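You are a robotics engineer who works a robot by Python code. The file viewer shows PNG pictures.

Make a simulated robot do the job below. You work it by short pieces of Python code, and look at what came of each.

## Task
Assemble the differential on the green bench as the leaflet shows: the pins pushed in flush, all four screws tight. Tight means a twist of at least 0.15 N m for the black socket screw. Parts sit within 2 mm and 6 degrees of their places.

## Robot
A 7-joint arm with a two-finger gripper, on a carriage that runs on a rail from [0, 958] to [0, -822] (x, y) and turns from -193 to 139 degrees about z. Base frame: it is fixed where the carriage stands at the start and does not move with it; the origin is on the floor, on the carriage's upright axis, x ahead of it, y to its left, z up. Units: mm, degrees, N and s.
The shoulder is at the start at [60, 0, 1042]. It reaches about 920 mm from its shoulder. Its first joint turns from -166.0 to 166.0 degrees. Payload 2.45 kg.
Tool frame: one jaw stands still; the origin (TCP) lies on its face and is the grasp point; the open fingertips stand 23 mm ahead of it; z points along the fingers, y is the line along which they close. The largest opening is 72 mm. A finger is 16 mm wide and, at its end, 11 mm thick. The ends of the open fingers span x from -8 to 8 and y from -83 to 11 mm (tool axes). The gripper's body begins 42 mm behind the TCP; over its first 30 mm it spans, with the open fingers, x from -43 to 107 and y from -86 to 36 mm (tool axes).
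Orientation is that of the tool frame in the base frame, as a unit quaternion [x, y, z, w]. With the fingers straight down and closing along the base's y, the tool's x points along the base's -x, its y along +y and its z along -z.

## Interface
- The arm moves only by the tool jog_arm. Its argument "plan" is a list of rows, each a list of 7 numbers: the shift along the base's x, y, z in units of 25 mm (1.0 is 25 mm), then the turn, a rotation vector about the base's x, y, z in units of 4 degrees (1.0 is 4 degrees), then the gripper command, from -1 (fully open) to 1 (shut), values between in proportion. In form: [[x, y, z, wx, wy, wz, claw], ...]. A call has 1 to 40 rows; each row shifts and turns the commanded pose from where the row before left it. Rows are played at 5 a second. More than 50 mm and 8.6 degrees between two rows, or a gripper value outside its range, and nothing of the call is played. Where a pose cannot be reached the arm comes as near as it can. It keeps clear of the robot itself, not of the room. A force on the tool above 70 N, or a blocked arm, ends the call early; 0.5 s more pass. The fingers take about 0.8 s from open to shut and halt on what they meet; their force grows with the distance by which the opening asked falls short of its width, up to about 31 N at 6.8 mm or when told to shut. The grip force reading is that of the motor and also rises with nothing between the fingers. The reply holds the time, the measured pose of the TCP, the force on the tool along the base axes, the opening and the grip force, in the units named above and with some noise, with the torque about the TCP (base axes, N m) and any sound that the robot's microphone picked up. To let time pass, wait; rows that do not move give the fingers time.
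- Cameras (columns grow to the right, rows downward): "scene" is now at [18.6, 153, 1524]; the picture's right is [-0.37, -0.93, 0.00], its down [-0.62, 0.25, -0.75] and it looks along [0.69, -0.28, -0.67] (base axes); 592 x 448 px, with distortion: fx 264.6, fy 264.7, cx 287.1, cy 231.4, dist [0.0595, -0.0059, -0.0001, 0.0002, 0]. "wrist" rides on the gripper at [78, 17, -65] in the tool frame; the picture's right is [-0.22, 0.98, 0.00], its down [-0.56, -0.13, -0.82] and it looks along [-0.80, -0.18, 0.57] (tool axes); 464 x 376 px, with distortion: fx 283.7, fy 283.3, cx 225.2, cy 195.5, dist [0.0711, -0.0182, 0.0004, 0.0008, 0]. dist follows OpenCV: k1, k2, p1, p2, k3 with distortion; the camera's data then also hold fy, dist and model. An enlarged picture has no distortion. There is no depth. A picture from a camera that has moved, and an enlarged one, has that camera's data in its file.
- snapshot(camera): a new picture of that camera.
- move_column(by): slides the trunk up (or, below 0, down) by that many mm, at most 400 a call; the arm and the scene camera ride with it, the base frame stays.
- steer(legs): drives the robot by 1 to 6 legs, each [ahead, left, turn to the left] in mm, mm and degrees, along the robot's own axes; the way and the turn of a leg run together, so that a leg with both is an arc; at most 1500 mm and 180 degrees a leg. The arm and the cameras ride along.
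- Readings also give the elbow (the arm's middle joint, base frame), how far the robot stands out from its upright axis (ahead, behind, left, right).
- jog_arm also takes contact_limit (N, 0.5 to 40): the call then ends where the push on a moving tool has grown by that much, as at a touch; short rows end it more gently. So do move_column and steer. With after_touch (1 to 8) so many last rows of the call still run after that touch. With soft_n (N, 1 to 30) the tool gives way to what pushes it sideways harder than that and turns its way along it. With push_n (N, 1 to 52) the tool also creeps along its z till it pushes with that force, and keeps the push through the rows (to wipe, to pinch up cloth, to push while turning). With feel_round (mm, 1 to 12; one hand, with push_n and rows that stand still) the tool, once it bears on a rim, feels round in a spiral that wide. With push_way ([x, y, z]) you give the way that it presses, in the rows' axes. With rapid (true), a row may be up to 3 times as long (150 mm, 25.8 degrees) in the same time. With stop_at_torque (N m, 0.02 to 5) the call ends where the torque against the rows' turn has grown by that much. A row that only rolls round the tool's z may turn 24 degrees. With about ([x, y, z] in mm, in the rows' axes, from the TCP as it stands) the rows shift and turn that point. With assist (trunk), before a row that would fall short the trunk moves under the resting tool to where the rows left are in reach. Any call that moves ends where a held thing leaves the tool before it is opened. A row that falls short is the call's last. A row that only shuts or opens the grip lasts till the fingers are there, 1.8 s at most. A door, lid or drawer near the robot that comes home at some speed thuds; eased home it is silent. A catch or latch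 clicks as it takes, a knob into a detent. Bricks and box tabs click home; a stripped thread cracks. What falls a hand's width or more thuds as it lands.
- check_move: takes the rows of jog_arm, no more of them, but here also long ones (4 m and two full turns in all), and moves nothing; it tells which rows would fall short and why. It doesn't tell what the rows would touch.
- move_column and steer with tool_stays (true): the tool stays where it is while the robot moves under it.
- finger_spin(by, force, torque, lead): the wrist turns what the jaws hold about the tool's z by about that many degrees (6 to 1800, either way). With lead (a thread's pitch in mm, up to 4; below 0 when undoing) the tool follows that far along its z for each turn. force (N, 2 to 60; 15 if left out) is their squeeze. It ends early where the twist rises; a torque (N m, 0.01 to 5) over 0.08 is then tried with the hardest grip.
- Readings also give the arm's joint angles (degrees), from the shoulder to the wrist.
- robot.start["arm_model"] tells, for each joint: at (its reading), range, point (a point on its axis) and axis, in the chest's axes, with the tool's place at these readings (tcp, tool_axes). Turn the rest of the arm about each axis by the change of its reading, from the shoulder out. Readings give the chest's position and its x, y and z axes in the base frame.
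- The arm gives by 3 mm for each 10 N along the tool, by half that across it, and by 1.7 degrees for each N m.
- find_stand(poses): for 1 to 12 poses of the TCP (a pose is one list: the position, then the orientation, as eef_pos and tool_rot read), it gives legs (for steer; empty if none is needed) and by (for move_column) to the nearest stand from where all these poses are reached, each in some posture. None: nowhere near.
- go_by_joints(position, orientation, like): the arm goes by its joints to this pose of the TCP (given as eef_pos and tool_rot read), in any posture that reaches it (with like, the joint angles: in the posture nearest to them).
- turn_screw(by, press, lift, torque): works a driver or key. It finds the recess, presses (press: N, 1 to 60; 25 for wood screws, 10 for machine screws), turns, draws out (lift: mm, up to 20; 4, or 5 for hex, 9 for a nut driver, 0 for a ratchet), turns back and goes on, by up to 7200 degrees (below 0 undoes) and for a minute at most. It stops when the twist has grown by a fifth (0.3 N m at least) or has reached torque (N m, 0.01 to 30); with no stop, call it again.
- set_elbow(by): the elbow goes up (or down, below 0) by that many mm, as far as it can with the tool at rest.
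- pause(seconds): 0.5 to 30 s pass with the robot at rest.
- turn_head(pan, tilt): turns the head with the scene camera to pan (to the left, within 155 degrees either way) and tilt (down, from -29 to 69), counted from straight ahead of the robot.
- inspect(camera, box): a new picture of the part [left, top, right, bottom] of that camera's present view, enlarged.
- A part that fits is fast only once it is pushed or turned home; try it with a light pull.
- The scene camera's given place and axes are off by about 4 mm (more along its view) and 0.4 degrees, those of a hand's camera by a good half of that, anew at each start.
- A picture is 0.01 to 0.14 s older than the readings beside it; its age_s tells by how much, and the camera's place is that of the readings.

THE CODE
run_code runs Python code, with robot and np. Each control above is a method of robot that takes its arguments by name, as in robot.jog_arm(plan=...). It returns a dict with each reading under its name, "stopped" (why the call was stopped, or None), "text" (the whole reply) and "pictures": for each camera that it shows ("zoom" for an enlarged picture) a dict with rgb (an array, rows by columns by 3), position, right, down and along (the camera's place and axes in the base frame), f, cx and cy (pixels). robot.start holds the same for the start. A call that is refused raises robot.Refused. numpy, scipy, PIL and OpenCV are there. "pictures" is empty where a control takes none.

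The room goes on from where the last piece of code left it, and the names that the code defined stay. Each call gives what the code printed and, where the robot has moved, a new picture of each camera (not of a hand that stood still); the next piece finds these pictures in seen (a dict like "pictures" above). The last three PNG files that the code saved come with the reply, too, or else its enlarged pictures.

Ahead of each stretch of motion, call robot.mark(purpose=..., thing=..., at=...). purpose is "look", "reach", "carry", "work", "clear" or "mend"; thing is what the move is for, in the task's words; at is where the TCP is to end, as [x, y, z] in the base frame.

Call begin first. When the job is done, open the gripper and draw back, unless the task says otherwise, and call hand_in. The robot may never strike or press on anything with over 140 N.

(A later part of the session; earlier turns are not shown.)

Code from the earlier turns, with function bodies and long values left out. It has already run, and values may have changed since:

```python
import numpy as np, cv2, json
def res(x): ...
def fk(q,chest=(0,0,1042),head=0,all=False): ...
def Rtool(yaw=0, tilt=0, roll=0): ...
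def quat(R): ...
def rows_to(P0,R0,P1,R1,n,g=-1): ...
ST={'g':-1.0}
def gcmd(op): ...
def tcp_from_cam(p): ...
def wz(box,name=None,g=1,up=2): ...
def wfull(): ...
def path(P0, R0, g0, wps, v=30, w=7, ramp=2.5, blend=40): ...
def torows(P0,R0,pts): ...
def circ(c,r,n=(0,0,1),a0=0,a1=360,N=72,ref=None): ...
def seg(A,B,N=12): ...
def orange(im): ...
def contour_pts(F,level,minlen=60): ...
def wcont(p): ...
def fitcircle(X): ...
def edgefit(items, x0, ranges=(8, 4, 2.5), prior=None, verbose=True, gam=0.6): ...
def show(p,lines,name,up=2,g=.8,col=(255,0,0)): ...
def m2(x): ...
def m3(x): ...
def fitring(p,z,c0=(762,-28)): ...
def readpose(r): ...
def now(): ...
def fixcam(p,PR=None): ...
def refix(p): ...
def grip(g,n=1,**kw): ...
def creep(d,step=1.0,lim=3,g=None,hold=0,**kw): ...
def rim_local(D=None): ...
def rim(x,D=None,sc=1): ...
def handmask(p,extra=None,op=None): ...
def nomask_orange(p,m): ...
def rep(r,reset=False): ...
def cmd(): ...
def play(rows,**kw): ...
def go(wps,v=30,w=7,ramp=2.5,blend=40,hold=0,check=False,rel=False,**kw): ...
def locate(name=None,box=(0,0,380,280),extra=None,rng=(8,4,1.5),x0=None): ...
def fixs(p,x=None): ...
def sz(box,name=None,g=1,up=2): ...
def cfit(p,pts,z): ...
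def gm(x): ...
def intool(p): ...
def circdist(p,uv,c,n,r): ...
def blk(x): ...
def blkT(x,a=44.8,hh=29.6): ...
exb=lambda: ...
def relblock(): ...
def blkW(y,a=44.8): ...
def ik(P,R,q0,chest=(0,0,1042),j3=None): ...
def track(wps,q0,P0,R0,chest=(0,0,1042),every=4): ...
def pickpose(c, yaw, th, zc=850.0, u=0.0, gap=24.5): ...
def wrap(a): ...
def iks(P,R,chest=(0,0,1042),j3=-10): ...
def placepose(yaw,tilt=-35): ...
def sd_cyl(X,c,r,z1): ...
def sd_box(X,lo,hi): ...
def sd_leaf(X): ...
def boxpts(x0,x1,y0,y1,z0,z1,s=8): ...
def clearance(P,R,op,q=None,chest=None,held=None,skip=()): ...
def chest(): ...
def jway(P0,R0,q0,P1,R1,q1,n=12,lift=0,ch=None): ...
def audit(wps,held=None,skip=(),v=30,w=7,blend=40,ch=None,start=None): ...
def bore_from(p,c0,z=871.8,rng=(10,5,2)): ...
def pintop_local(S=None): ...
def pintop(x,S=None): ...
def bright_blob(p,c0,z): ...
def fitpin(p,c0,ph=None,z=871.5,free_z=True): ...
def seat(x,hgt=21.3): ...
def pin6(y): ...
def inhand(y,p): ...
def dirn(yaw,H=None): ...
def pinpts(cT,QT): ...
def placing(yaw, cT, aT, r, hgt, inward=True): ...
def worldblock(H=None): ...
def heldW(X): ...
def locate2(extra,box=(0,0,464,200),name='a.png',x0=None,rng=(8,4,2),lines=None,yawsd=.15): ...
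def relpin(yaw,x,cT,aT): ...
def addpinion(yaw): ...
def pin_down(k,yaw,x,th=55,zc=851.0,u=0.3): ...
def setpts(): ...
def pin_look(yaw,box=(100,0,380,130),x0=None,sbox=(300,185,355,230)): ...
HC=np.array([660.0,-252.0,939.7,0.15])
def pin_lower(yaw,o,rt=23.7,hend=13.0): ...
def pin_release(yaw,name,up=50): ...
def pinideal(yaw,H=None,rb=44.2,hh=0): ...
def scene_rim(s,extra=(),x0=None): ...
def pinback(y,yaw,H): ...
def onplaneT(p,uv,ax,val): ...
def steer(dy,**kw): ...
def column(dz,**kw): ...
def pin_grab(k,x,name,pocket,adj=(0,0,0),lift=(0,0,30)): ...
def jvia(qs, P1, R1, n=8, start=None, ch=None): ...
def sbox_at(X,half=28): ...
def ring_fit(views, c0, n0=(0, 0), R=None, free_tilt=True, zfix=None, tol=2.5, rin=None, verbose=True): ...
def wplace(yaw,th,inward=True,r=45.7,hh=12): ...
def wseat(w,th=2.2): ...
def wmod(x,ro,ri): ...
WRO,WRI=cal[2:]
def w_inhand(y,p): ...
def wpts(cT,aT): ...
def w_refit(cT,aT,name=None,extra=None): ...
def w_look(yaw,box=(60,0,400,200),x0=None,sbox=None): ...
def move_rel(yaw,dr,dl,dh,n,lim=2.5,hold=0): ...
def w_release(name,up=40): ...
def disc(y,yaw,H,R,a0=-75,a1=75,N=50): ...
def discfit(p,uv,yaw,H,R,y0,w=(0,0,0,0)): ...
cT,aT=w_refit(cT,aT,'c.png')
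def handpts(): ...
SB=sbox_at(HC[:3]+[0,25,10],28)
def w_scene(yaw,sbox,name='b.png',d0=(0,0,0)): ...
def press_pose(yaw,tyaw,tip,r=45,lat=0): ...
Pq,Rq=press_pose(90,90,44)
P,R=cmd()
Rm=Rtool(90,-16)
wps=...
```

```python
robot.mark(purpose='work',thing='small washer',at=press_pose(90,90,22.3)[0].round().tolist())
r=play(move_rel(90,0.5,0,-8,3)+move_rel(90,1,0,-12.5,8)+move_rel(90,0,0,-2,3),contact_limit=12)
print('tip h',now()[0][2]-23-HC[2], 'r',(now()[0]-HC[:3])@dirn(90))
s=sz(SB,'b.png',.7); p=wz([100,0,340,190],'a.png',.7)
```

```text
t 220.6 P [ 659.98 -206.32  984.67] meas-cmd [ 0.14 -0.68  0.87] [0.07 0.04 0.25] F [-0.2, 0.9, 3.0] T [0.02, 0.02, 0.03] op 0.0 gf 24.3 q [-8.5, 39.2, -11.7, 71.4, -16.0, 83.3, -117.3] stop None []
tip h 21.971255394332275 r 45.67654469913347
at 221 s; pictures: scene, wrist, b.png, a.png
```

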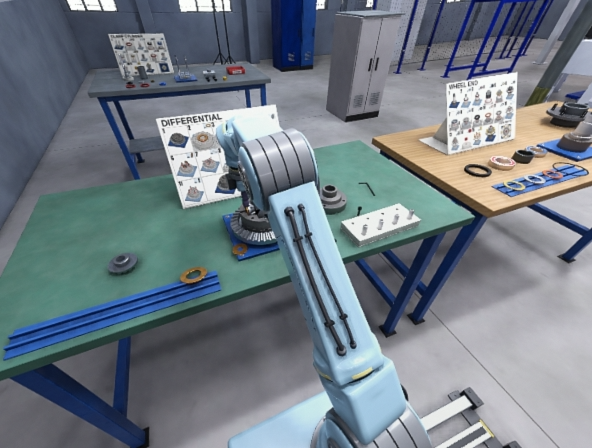

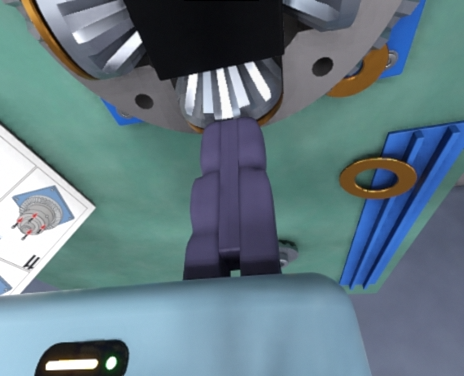

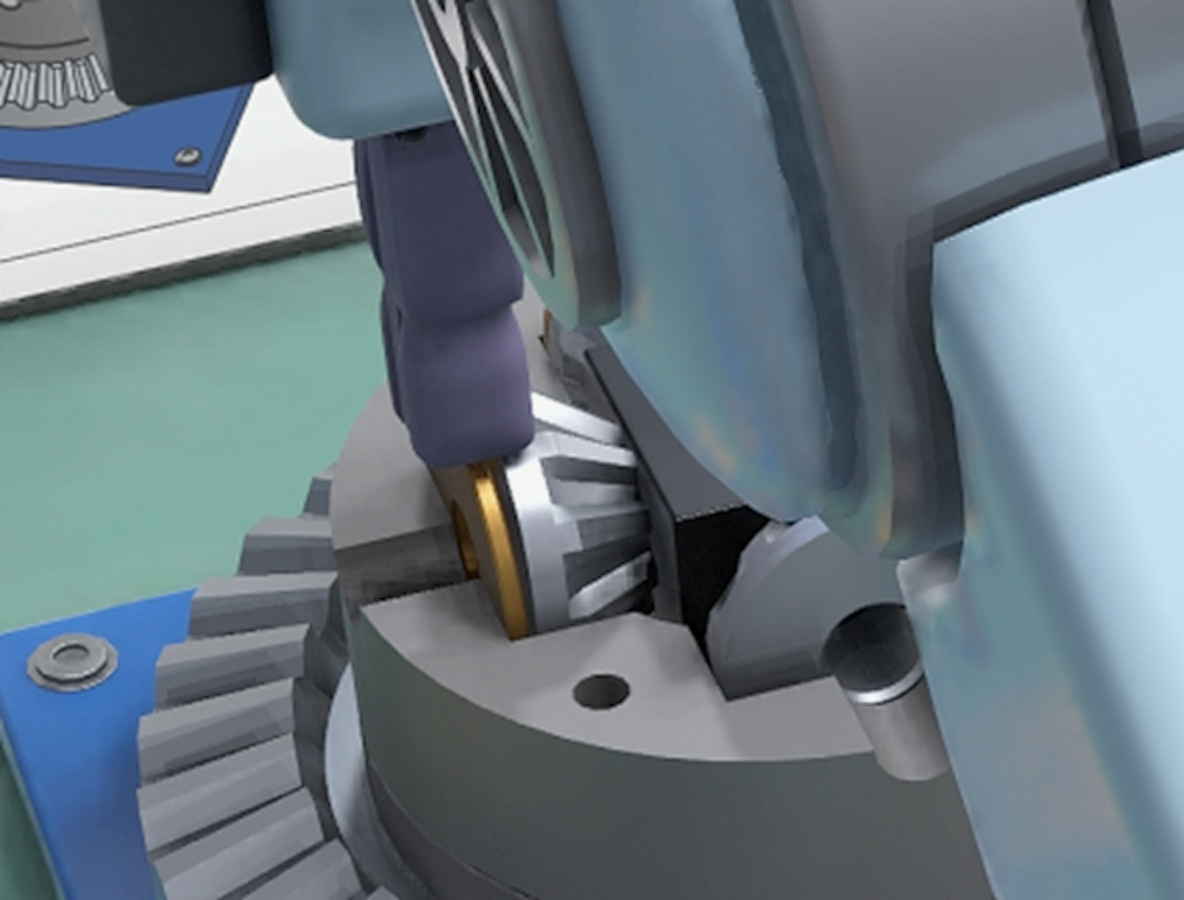

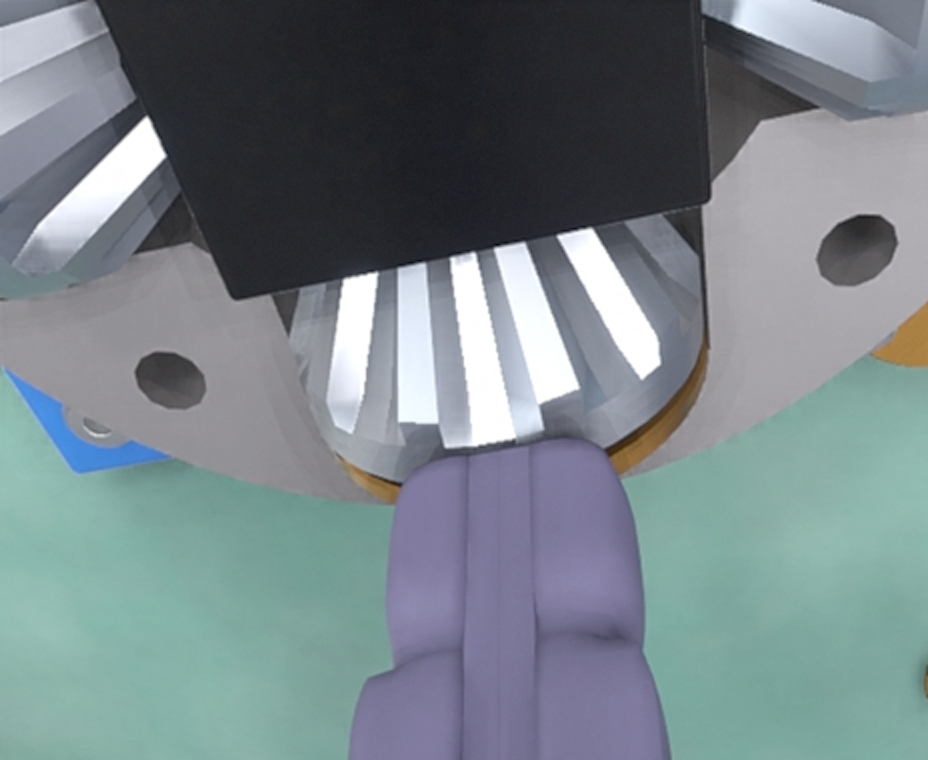

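```python
c3=np.array([587.6,-159.0,863.0]); ch=chest()
st=(*cmd(),ST['r']['joint angles'])
for yaw in (110,120,128):
    Pp,Rp=pickpose(c3,yaw,58,860.6,-1.5,25); q,e=ik(Pp,Rp,[-25,36,-12,119,-106,64,-47],ch)
    print(yaw,q.round(0),round(e,2),clearance(Pp,Rp,56,q,ch,skip=('plate',)))
for inward,qg in ((True,[4,53,0,52,-54,137,124]),(False,[0,21,0,113,-4,17,-5])):
    P1,R1=placing(180,cT,aT,44.5,15,inward)
    for j3 in (0,-20,20):
        q,e=ik(P1,R1,qg,ch,j3); print(inward,q.round(0),round(e,2),clearance(P1,R1,44.5,q,ch))
print(robot.start['arm_model'])
```

```text
110 [-35.  42. -12. 107. -81.  71. -58.] 0.0 {'finger': ('ring', -1.8), 'body': ('rack', 13.7), 'wrist': ('bigwasher', 30.5), 'arm': ('bigwasher', 45.8)}
120 [-35.  39. -12. 113. -90.  63. -52.] 0.0 {'finger': ('ring', 3.8), 'body': ('rack', 16.7), 'wrist': ('bigwasher', 34.0), 'arm': ('bigwasher', 49.1)}
128 [-34.  37. -12. 118. -99.  57. -46.] 0.0 {'finger': ('ring', 6.7), 'body': ('bench', 19.1), 'wrist': ('rack', 36.5), 'arm': ('rack', 51.8)}
True [  4.  52.   0.  53. -52. 135. 126.] 0.0 {'finger': ('set-180', 1.1), 'body': ('set0', 24.5), 'wrist': ('set0', 69.7), 'arm': ('set0', 102.4)}
True [ -4.  53. -20.  53. -41. 136. 117.] 0.0 {'finger': ('set-180', 1.1), 'body': ('set0', 24.5), 'wrist': ('set0', 69.7), 'arm': ('set0', 102.4)}
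True [ 12.  53.  20.  53. -66. 137. 133.] 0.0 {'finger': ('set-180', 1.1), 'body': ('set0', 24.5), 'wrist': ('set0', 69.7), 'arm': ('set0', 102.4)}
False [ -0.  21.  -0. 112.  -6.  18.  -2.] 0.0 {'finger': ('set-180', 2.2), 'body': ('set-180', 54.7), 'wrist': ('set-180', 94.2), 'arm': ('set-180', 133.4)}
False [-16.  22. -20. 112.  20.  20. -27.] 0.0 {'finger': ('set-180', 2.2), 'body': ('set-180', 54.7), 'wrist': ('set-180', 94.2), 'arm': ('set-180', 133.4)}
False [ 15.  22.  20. 112. -33.  20.  21.] 0.0 {'finger': ('set-180', 2.2), 'body': ('set-180', 54.7), 'wrist': ('set-180', 94.2), 'arm': ('set-180', 133.4)}
{'at': [18.96, 8.05, -21.11, 110.72, -16.92, 72.75, -61.64], 'range': [[-164.0, 164.0], [-84.0, 118.0], [-147.0, 147.0], [2.0, 147.0], [-164.0, 164.0], [-164.0, 164.0], [-172.0, 172.0]], 'point': [[60.0, 0.0, -168.4], [60.0, 0.0, 0.0], [76.1, -5.5, 120.6], [142.7, -43.0, 396.9], [226.2, -113.8, 381.6], [371.9, -242.3, 277.5], [371.9, -242.3, 207.5]], 'axis': [[0.0, 0.0, -1.0], [0.3249, 0.9458, 0.0], [0.1324, -0.0455, 0.9902], [0.6403, 0.7664, -0.0504], [0.6608, -0.5832, -0.4724], [0.7624, 0.4111, -0.4998], [0.0004, 0.0002, -1.0]], 'slides': [False, False, False, False, False, False, False], 'tcp': [371.9, -242.3, 95.9], 'tool_axes': [[-1.0, 0.0005, -0.0004], [0.0005, 1.0, 0.0002], [0.0004, 0.0002, -1.0]]}
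at 221 s; pictures: none, as the robot has not moved
```

```python
Pp,Rp=pickpose(c3,128,58,860.6,-1.5,25); back=dirn(128)
P0,R0=cmd(); q0=ST['r']['joint angles']; Pa=P0+[0,2,25]
w2=jway(Pa,R0,q0,Pp+[0,0,22]+6*back,Rp,[-34,37,-12,118,-99,57,-46],lift=30)
wps=[(Pa,R0,gcmd(10))]+[(P,R,gcmd(min(56,20+8*i))) for i,(P,R) in enumerate(w2)]
qe=audit(wps,v=26,w=7.5,blend=20)
```

```text
15 rows; maxstep [2. 1. 0. 5. 7. 3. 7.] ikerr 0.0 minJ6 59.0 end [-35.  35. -12. 118. -96.  59. -50.] 
 {'finger': ('set90', -11.8, 8), 'body': ('rack', 35.8, 14), 'wrist': ('rack', 58.5, 14), 'arm': ('rack', 73.9, 14)}
every row is in reach
at 221 s; pictures: scene, wrist
```

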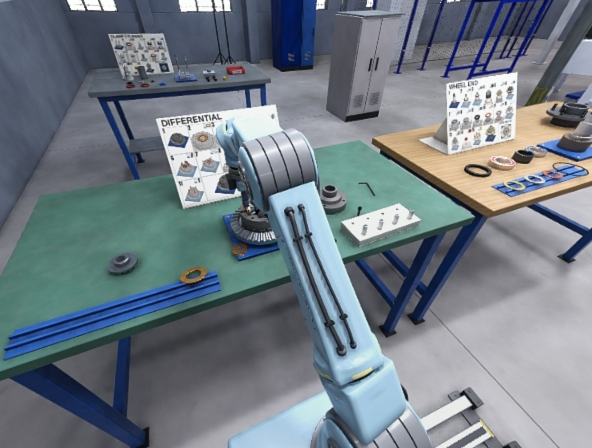

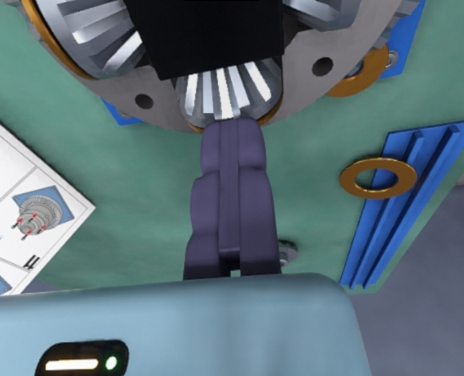

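```python
Ph=Pp+[0,0,22]+6*back
def bez(ctrl,n=12):
    from math import comb
    m=len(ctrl)-1; return [sum(comb(m,i)*(s**i)*((1-s)**(m-i))*np.array(c,float) for i,c in enumerate(ctrl)) for s in np.linspace(0,1,n+1)[1:]]
B=bez([Pa,Pa+[-50,60,15],Ph+30*back+[0,0,80],Ph])
wps=[(Pa,R0,gcmd(10))]+[(b,R,gcmd(min(56,20+8*i))) for i,(b,(P,R)) in enumerate(zip(B,w2))]
qe=audit(wps,v=26,w=7.5,blend=20)
```

```text
15 rows; maxstep [3. 1. 0. 6. 8. 5. 8.] ikerr 0.0 minJ6 59.0 end [-35.  35. -12. 118. -96.  59. -50.] 
 {'finger': ('set90', 3.9, 0), 'body': ('rack', 35.8, 14), 'wrist': ('rack', 58.5, 14), 'arm': ('rack', 73.9, 14)}
every row is in reach
at 221 s; pictures: scene, wrist
```

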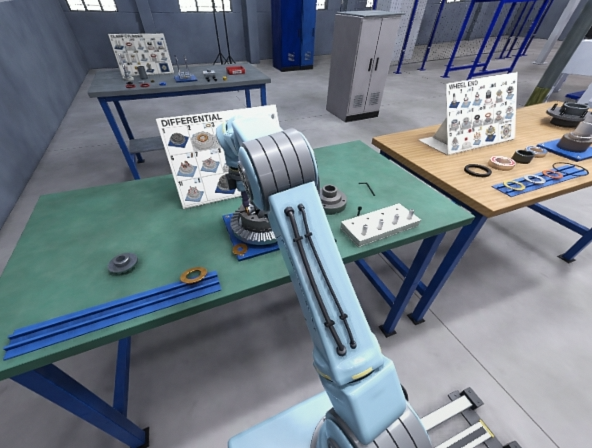

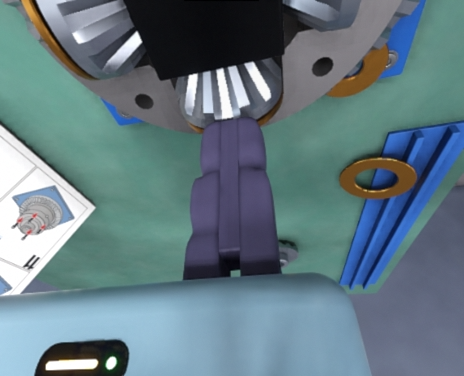

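```python
robot.mark(purpose='reach',thing='small washer',at=Pp.round().tolist())
r=go(wps,v=26,w=7.5,blend=20,hold=1)
p=wz([80,60,300,240]); p['mask']=handmask(p)
y=edgefit([(p,lambda x:wmod(x,WRO,WRI))],np.r_[c3,0,0],(12,6,2)); show(p,wmod(y,WRO,WRI),'a.png',g=.7)
s=sz(sbox_at(c3,14),'b.png',.8); pw=p; sw=s
s=sz(sbox_at(HC[:3]+[0,-20,-20],45),'c.png',.7)
```

```text
t 224.0 P [ 556.01 -159.16  900.22] meas-cmd [ 0.36 -0.42 -1.7 ] [0.   0.44 0.32] F [0.0, 0.1, 0.2] T [0.0, 0.02, -0.02] op 55.1 gf 0.0 q [-52.4, 39.7, -36.3, 117.8, -81.7, 41.7, -50.9] stop None []
fit [ 585.73 -157.66  864.44    0.21    0.11] n 100 med 0.01
at 224 s; pictures: scene, wrist, a.png, b.png, c.png
```

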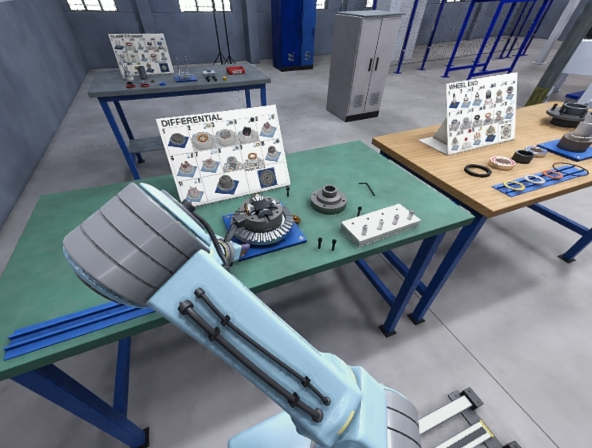

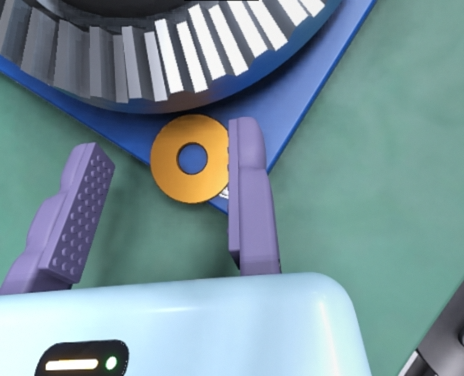

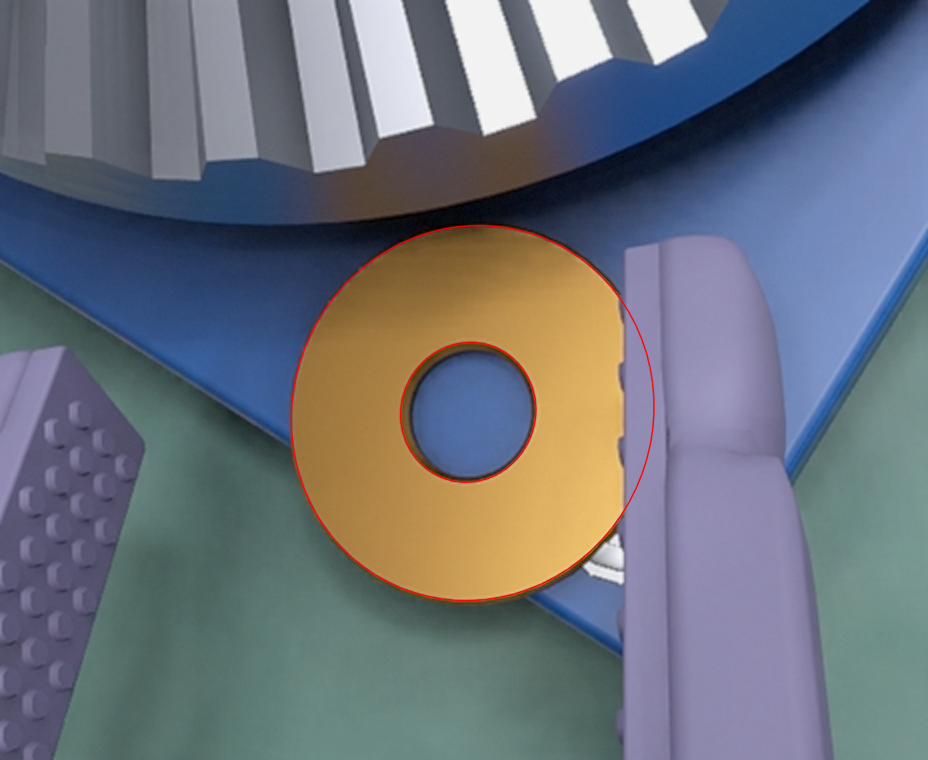

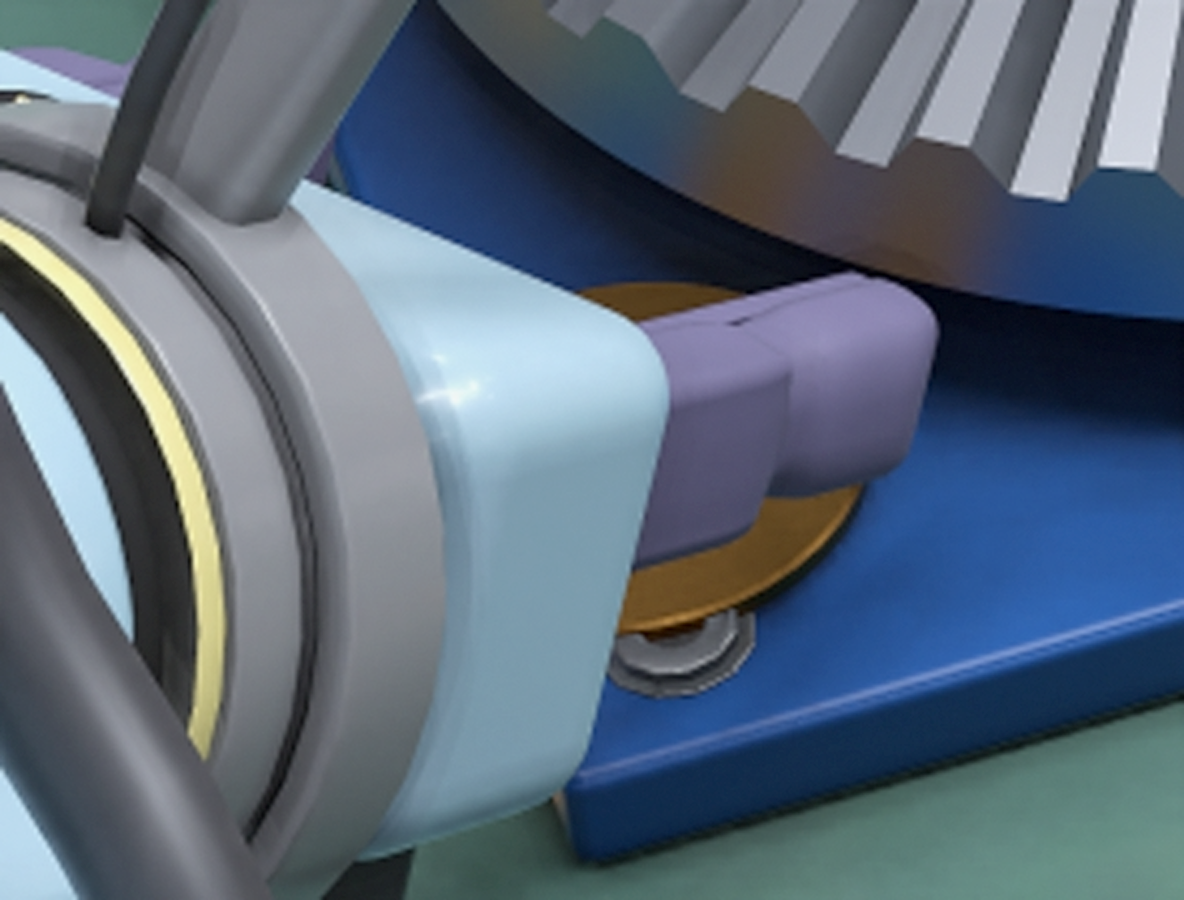

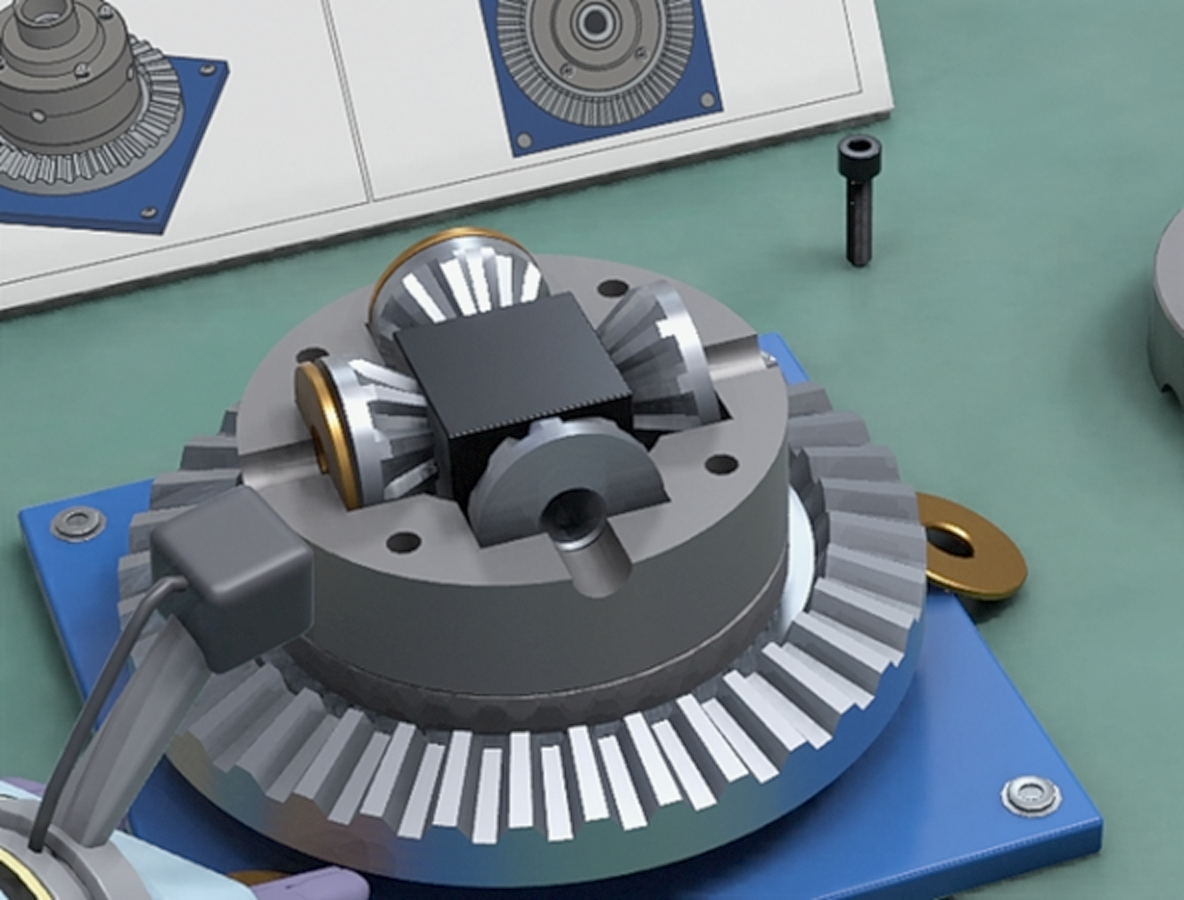

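```python
xw=ring_fit([pw],y[:3],R=22.76,free_tilt=False,zfix=862.7)
Pp,Rp=pickpose(xw,128,58,860.5,-1.3,25.3)
r=go([(Pp+[0,0,3.5],Rp)],v=8,rel=True,hold=1)
p=wz([90,70,270,225]); xw2=ring_fit([p],xw[:3],R=22.76,free_tilt=False,zfix=862.7); a=wseat(xw2)
if a[2]>23.3:
    r=creep(np.array([0,0,-6.])+back*(-1.5-a[1])*.7,step=.6,lim=2.5)
    p=wz([90,70,270,225]); xw2=ring_fit([p],xw[:3],R=22.76,free_tilt=False,zfix=862.7); wseat(xw2)
show(p,[circ(xw2[:3],22.5)],'a.png',g=.7)
```

```text
ring [ 586.05 -157.64  862.7 ] tilt [-0.  0.] R [22.76  7.58] n 602 med 0.094
t 225.4 P [ 557.6  -163.14  884.05] meas-cmd [ 0.4  -1.5  -0.03] [-0.11  0.19  0.16] F [-0.2, 0.1, -0.1] T [0.01, 0.03, 0.0] op 55.1 gf 0.1 q [-52.0, 42.1, -36.5, 118.1, -83.5, 40.3, -46.3] stop None []
ring [ 586.71 -157.24  862.7 ] tilt [-0. -0.] R [22.76  7.6 ] n 887 med 0.095
corner under top face -2.43 short by -2.08 jaw from centre 26.57
t 227.6 P [ 556.85 -161.54  880.49] meas-cmd [-0.24  0.3   2.42] [-0.12  0.15  0.21] F [0.3, -1.0, 0.4] T [-0.02, 0.02, 0.0] op 55.1 gf 0.0 q [-52.2, 42.5, -36.4, 118.2, -83.7, 40.2, -45.7] stop stopped in row 9: the force on the tool changed by as much as was asked; the commanded pose now lies on the row's line, as far along as the tool got []
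ring [ 586.7  -156.98  862.7 ] tilt [-0.  0.] R [22.76  7.56] n 900 med 0.093
corner under top face 1.12 short by -0.56 jaw from centre 26.32
at 228 s; pictures: scene, wrist, a.png
```

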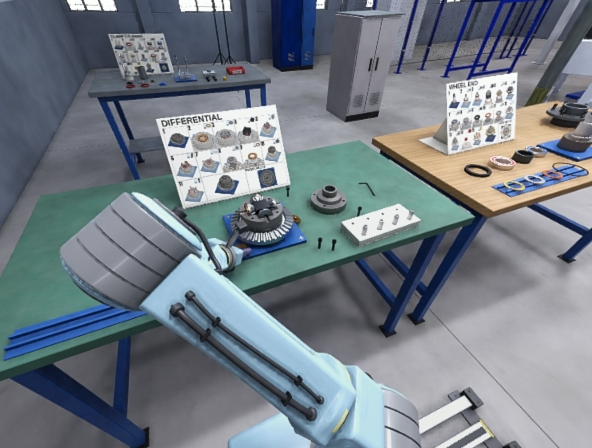

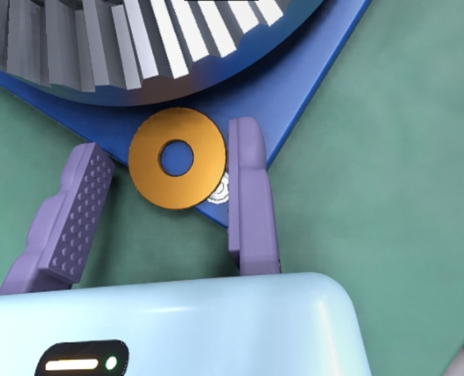

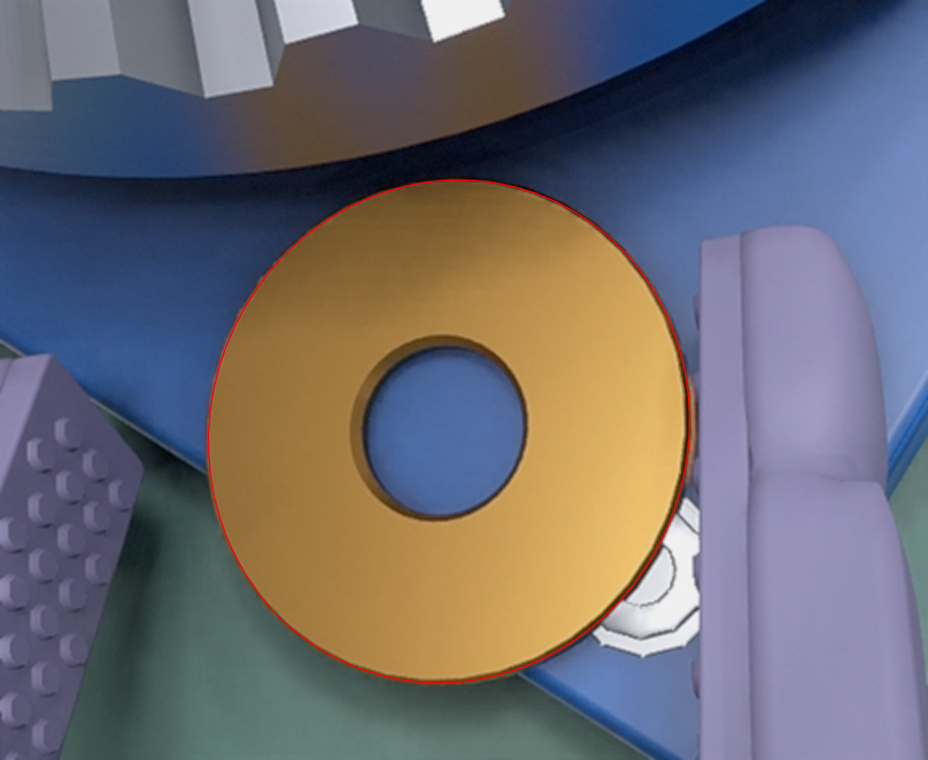

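```python
def w_seat2(c0,n0=(0,0),name=None):
    p=wz([90,70,270,225]); p['mask']=handmask(p)
    y=edgefit([(p,lambda x:wmod(x,WRO,WRI))],np.r_[c0[:3],n0],(12,6,2)); c,a=w_inhand(y,p)
    d=c-[-8,0,23]; b=np.cross(a,[0,1,0]); b*=np.sign(-b[2]); print('in tool',c,a,'corner under top',round(d@a,2),'centre behind corner',round(d@b,2))
    if name: show(p,wmod(y,WRO,WRI),name,g=.7)
    return y,c,a
y,c_,a_=w_seat2(xw2); y,c_,a_=w_seat2(xw2)
```

```text
fit [ 586.53 -156.99  863.88    0.      0.06] n 110 med 0.01
in tool [ -6.42 -26.18  21.23] [ 0.85 -0.   -0.53] corner under top 2.33 centre behind corner 0.67
fit [ 586.53 -156.99  863.88   -0.01    0.09] n 110 med 0.02
in tool [ -6.43 -26.18  21.24] [ 0.85 -0.   -0.53] corner under top 2.32 centre behind corner 0.67
at 228 s; pictures: 573_zoom.png, 574_zoom.png
```

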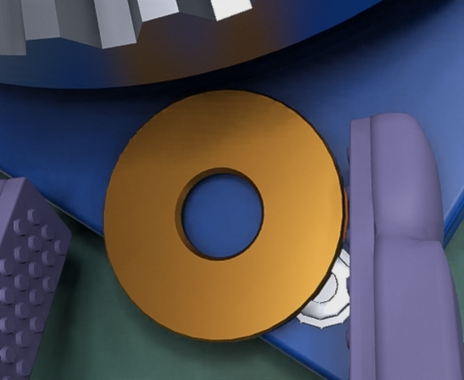

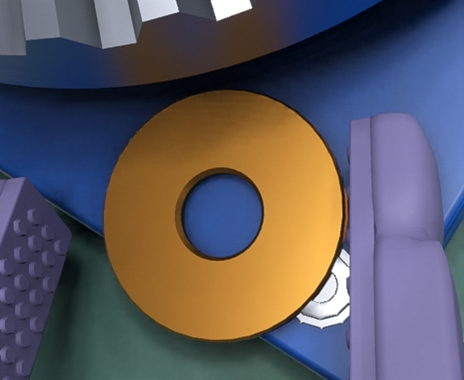

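```python
r=play([[0,0,0,0,0,0,gcmd(o)] for o in (50,48,46,44,42,42)])
y,cT,aT=w_seat2(y[:3]+3.7*cmd()[1][:,1],name='a.png')
P0,R0=cmd(); q0=ST['r']['joint angles']
P1,R1=placing(180,cT,aT,46.5,37,False)
Pa=P0+22*back+[0,0,8]; Pb=Pa+8*back+[0,0,50]
w2=jway(Pb,R0,q0,P1+[-8,0,14],R1,[0,21,0,112,-6,18,-2])
B=bez([Pb,Pb+[-15,0,60],P1+[-50,0,30],P1+[-8,0,14]])
wps=[(P0+[0,0,3]+3*back,R0),(Pa,R0),(Pb,R0)]+[(b,R) for b,(P,R) in zip(B,w2)]+[(P1,R1)]
qe=audit(wps,held=wpts(cT,aT),skip=('plate',),v=24,w=7.5,blend=12)
```

```text
t 229.8 P [ 557.48 -162.29  881.01] meas-cmd [ 0.79 -0.93  0.65] [-0.02  0.01  0.02] F [-0.2, 0.0, -0.3] T [0.02, 0.01, 0.04] op 44.6 gf 11.9 q [-52.0, 42.5, -36.4, 118.1, -83.6, 40.1, -45.8] stop None ['mean force: [-0.01, 0.05, -0.04]']
fit [ 583.79 -159.3   864.51    0.15   -0.1 ] n 94 med 0.04
in tool [ -6.76 -22.56  20.46] [ 0.85 -0.   -0.52] corner under top 2.43 centre behind corner 1.52
26 rows; maxstep [2. 3. 0. 2. 8. 3. 5.] ikerr 0.0 minJ6 27.0 end [-29.  22. -36. 111.  31.  27. -41.] 
 {'finger': ('ring', 11.7, 0), 'body': ('rack', 19.1, 1), 'wrist': ('rack', 39.6, 0), 'arm': ('rack', 55.0, 0), 'held': ('set-180', -3.2, 25)}
every row is in reach
at 230 s; pictures: scene, wrist, a.png
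```

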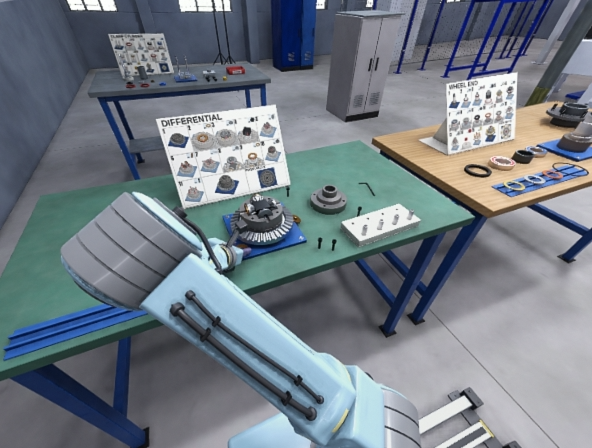

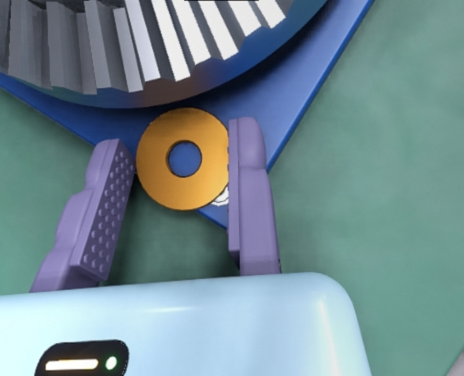

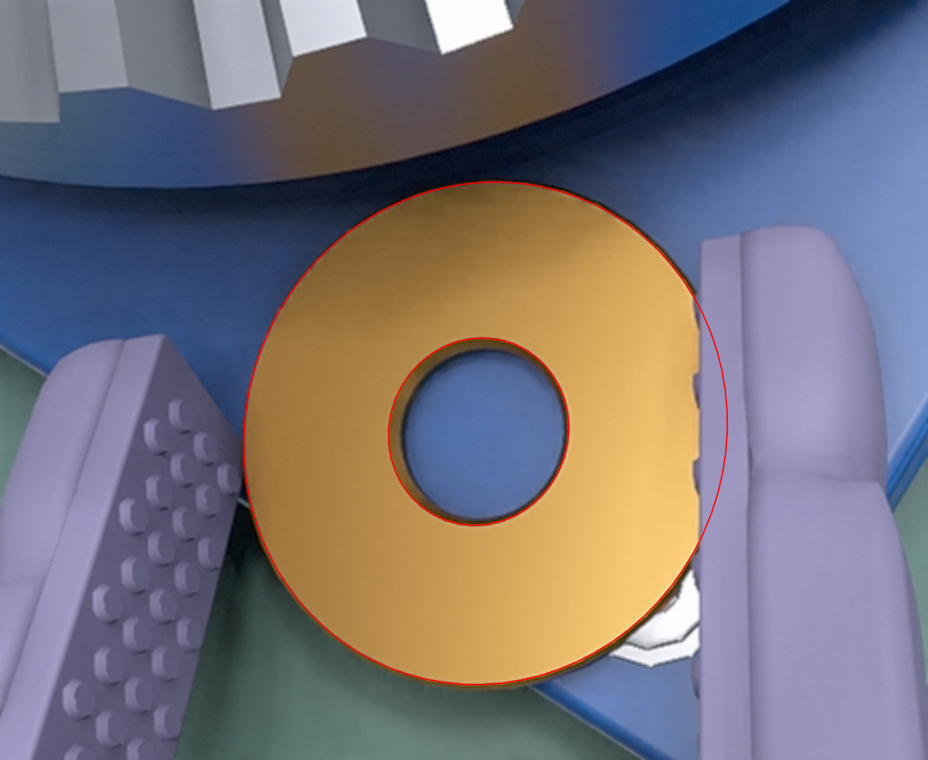

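```python
P1,R1=placing(180,cT,aT,50,37,False)
w2=jway(Pb,R0,q0,P1+[-8,0,14],R1,[0,21,0,112,-6,18,-2])
B=bez([Pb,Pb+[-15,0,60],P1+[-50,0,30],P1+[-8,0,14]])
wps=[(P0+[0,0,3]+3*back,R0),(Pa,R0),(Pb,R0)]+[(b,R) for b,(P,R) in zip(B,w2)]+[(P1,R1)]
robot.mark(purpose='carry',thing='small washer',at=placing(180,cT,aT,46.5,14,False)[0].round().tolist())
r=go(wps,v=24,w=7.5,blend=12,ramp=3,hold=2)
cT,aT=w_refit(cT,aT,'c.png'); print(cT,aT)
x,o,o2=w_look(180,box=(40,0,340,230))
```

```text
t 235.5 P [ 594.53 -229.82  990.51] meas-cmd [ 1.28 -0.3  -0.09] [-0.18 -0.15 -0.19] F [0.2, 0.3, 0.6] T [0.03, -0.02, 0.01] op 44.6 gf 11.4 q [-16.8, 19.7, -21.1, 111.3, 16.6, 22.6, -25.6] stop None ['mean force: [0.47, -0.41, -0.47]']
fit [ -6.88 -22.69  20.78   0.64  -0.15] n 90 med 0.22
[ -6.88 -22.69  20.78] [ 0.86  0.   -0.51]
fit [ 659.31 -252.    940.      0.19] n 155 med 0.2
r 48.06 lat 0.47 h 36.53 axis pitch/yaw [-0.79 -0.34]
by pose: r 48.75 lat 0.47 h 36.84 axis pitch/yaw [-0.79 -0.34]
at 236 s; pictures: scene, wrist, c.png, a.png
```

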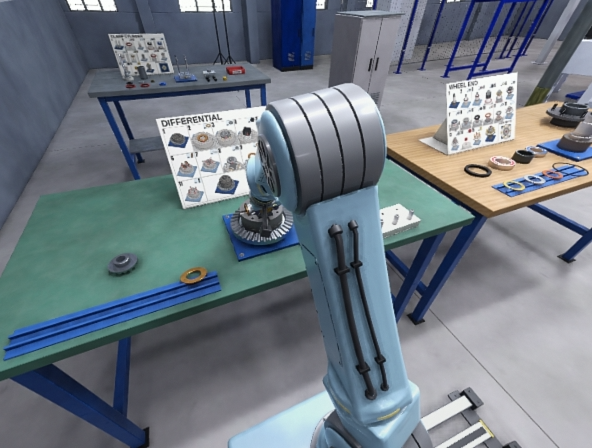

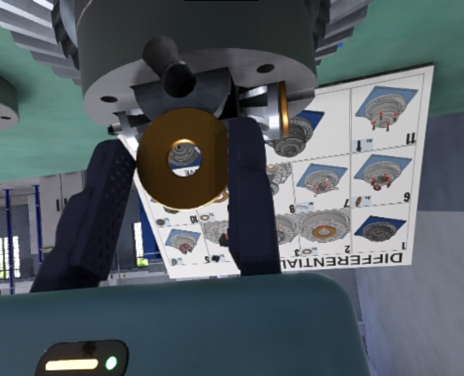

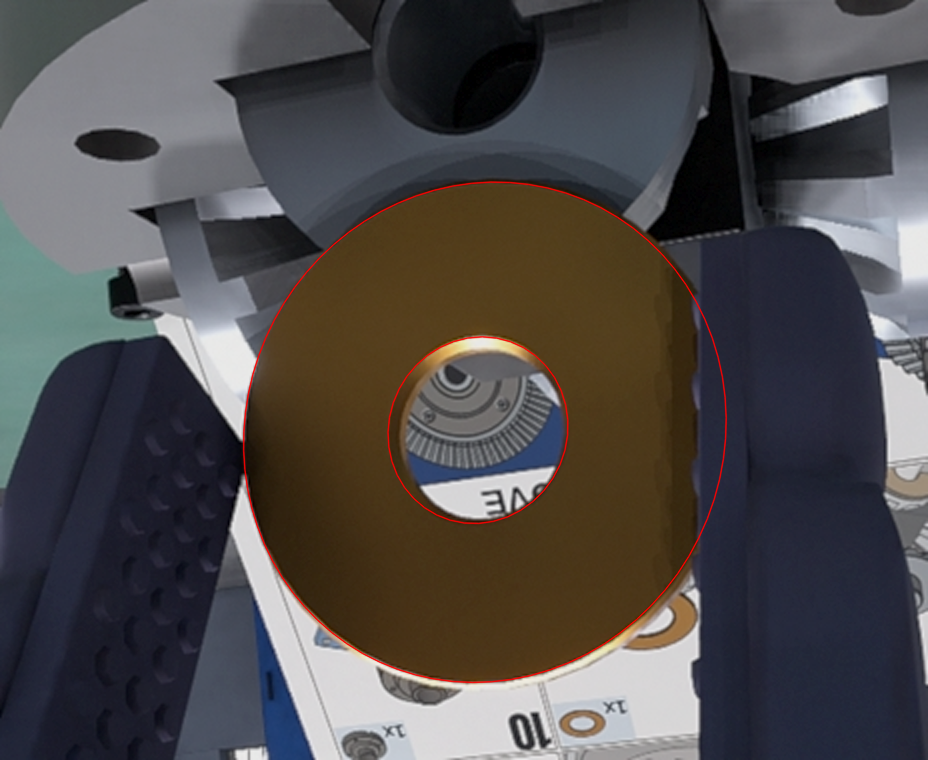

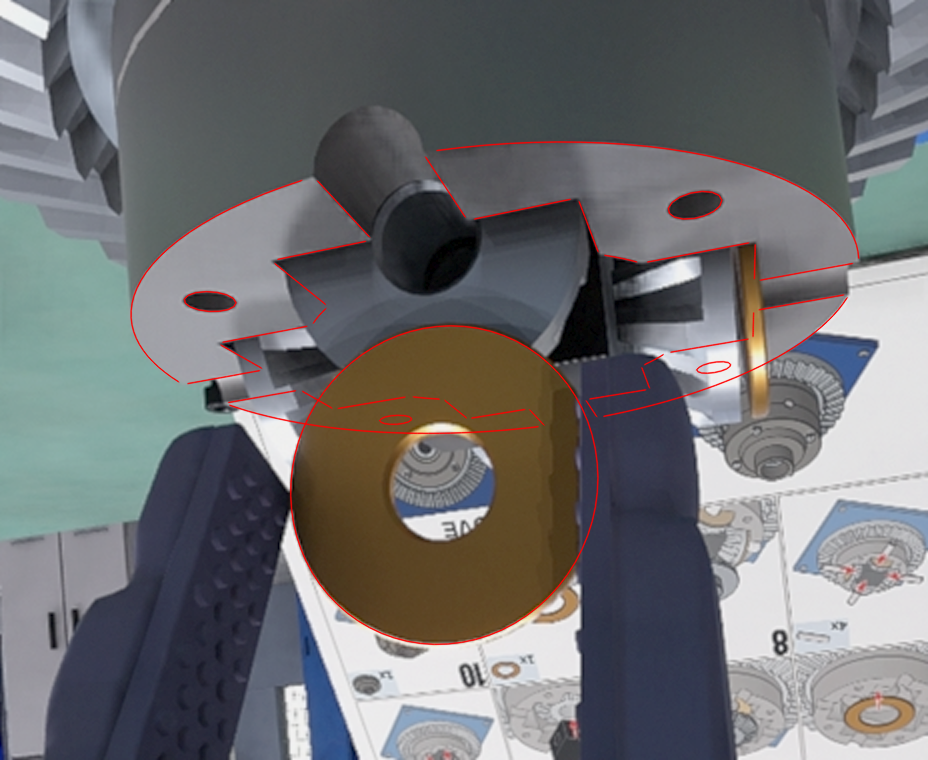

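```python
r=play(move_rel(180,-2.0,-.4,-11,6,hold=1),contact_limit=2.5)
cT,aT=w_refit(cT,aT,'c.png'); print(cT,aT)
x,o,o2=w_look(180,box=(40,0,340,230))
```

```text
t 237.1 P [ 594.78 -228.36  979.8 ] meas-cmd [-1.14  1.08  0.28] [-0.13 -0.17 -0.14] F [0.0, -0.2, -0.1] T [-0.02, -0.01, -0.02] op 44.6 gf 10.9 q [-15.8, 20.5, -19.8, 112.0, 18.1, 20.7, -26.1] stop None []
fit [ -6.92 -22.71  20.79  -0.36   0.06] n 92 med 0.27
[ -6.92 -22.71  20.79] [ 0.85 -0.   -0.52]
fit [ 658.62 -251.02  939.9     0.16] n 132 med 0.25
r 47.07 lat -0.0 h 25.93 axis pitch/yaw [-0.47 -0.26]
by pose: r 48.44 lat -0.98 h 26.13 axis pitch/yaw [-0.47 -0.26]
at 237 s; pictures: scene, wrist, c.png, a.png
```

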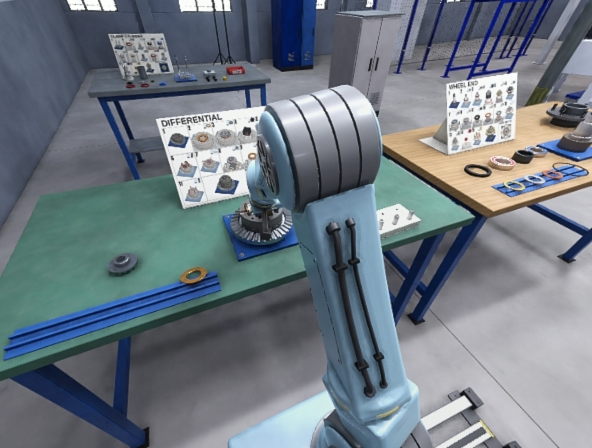

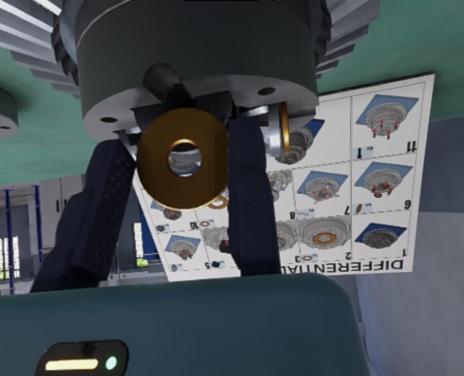

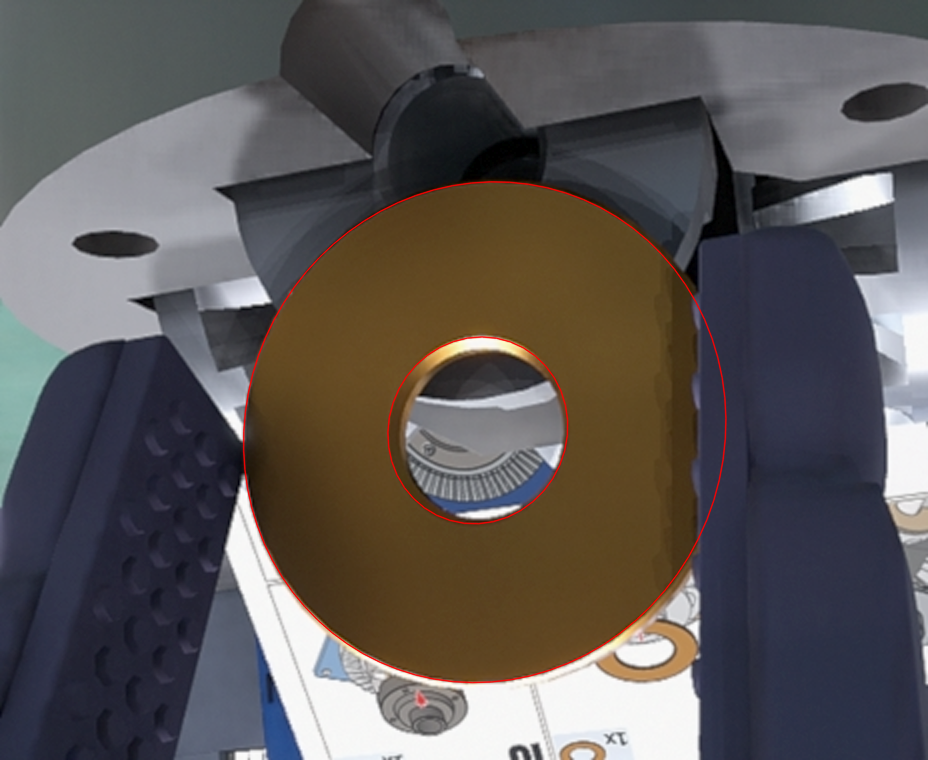

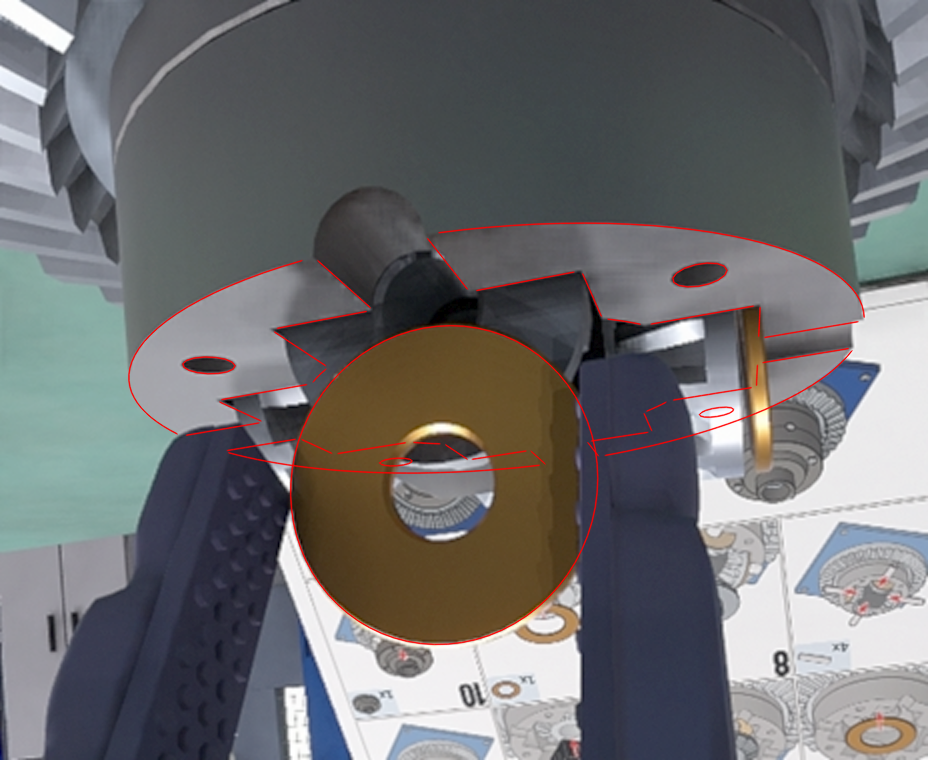

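```python
r=play(move_rel(180,-1.4,0,-1.5,3)+move_rel(180,0,0,-6,6),contact_limit=2.5)
cT,aT=w_refit(cT,aT,'c.png'); print(cT,aT)
x,o,o2=w_look(180,box=(40,0,340,230))
```

```text
t 239.3 P [ 596.66 -230.29  972.45] meas-cmd [-0.33 -1.54  0.42] [-0.14 -0.18 -0.17] F [0.1, 0.8, 0.3] T [0.0, 0.03, -0.01] op 44.6 gf 11.3 q [-15.0, 21.3, -18.8, 112.2, 19.0, 19.5, -26.4] stop None []
fit [ -6.95 -22.63  20.72  -2.75  -0.33] n 90 med 0.2
[ -6.95 -22.63  20.72] [ 0.83  0.01 -0.56]
fit [ 658.83 -253.15  939.71    0.15] n 90 med 0.21
r 45.41 lat -0.26 h 18.87 axis pitch/yaw [ 2.24 -0.65]
by pose: r 46.58 lat 0.89 h 18.88 axis pitch/yaw [ 2.24 -0.65]
at 239 s; pictures: scene, wrist, c.png, a.png
```

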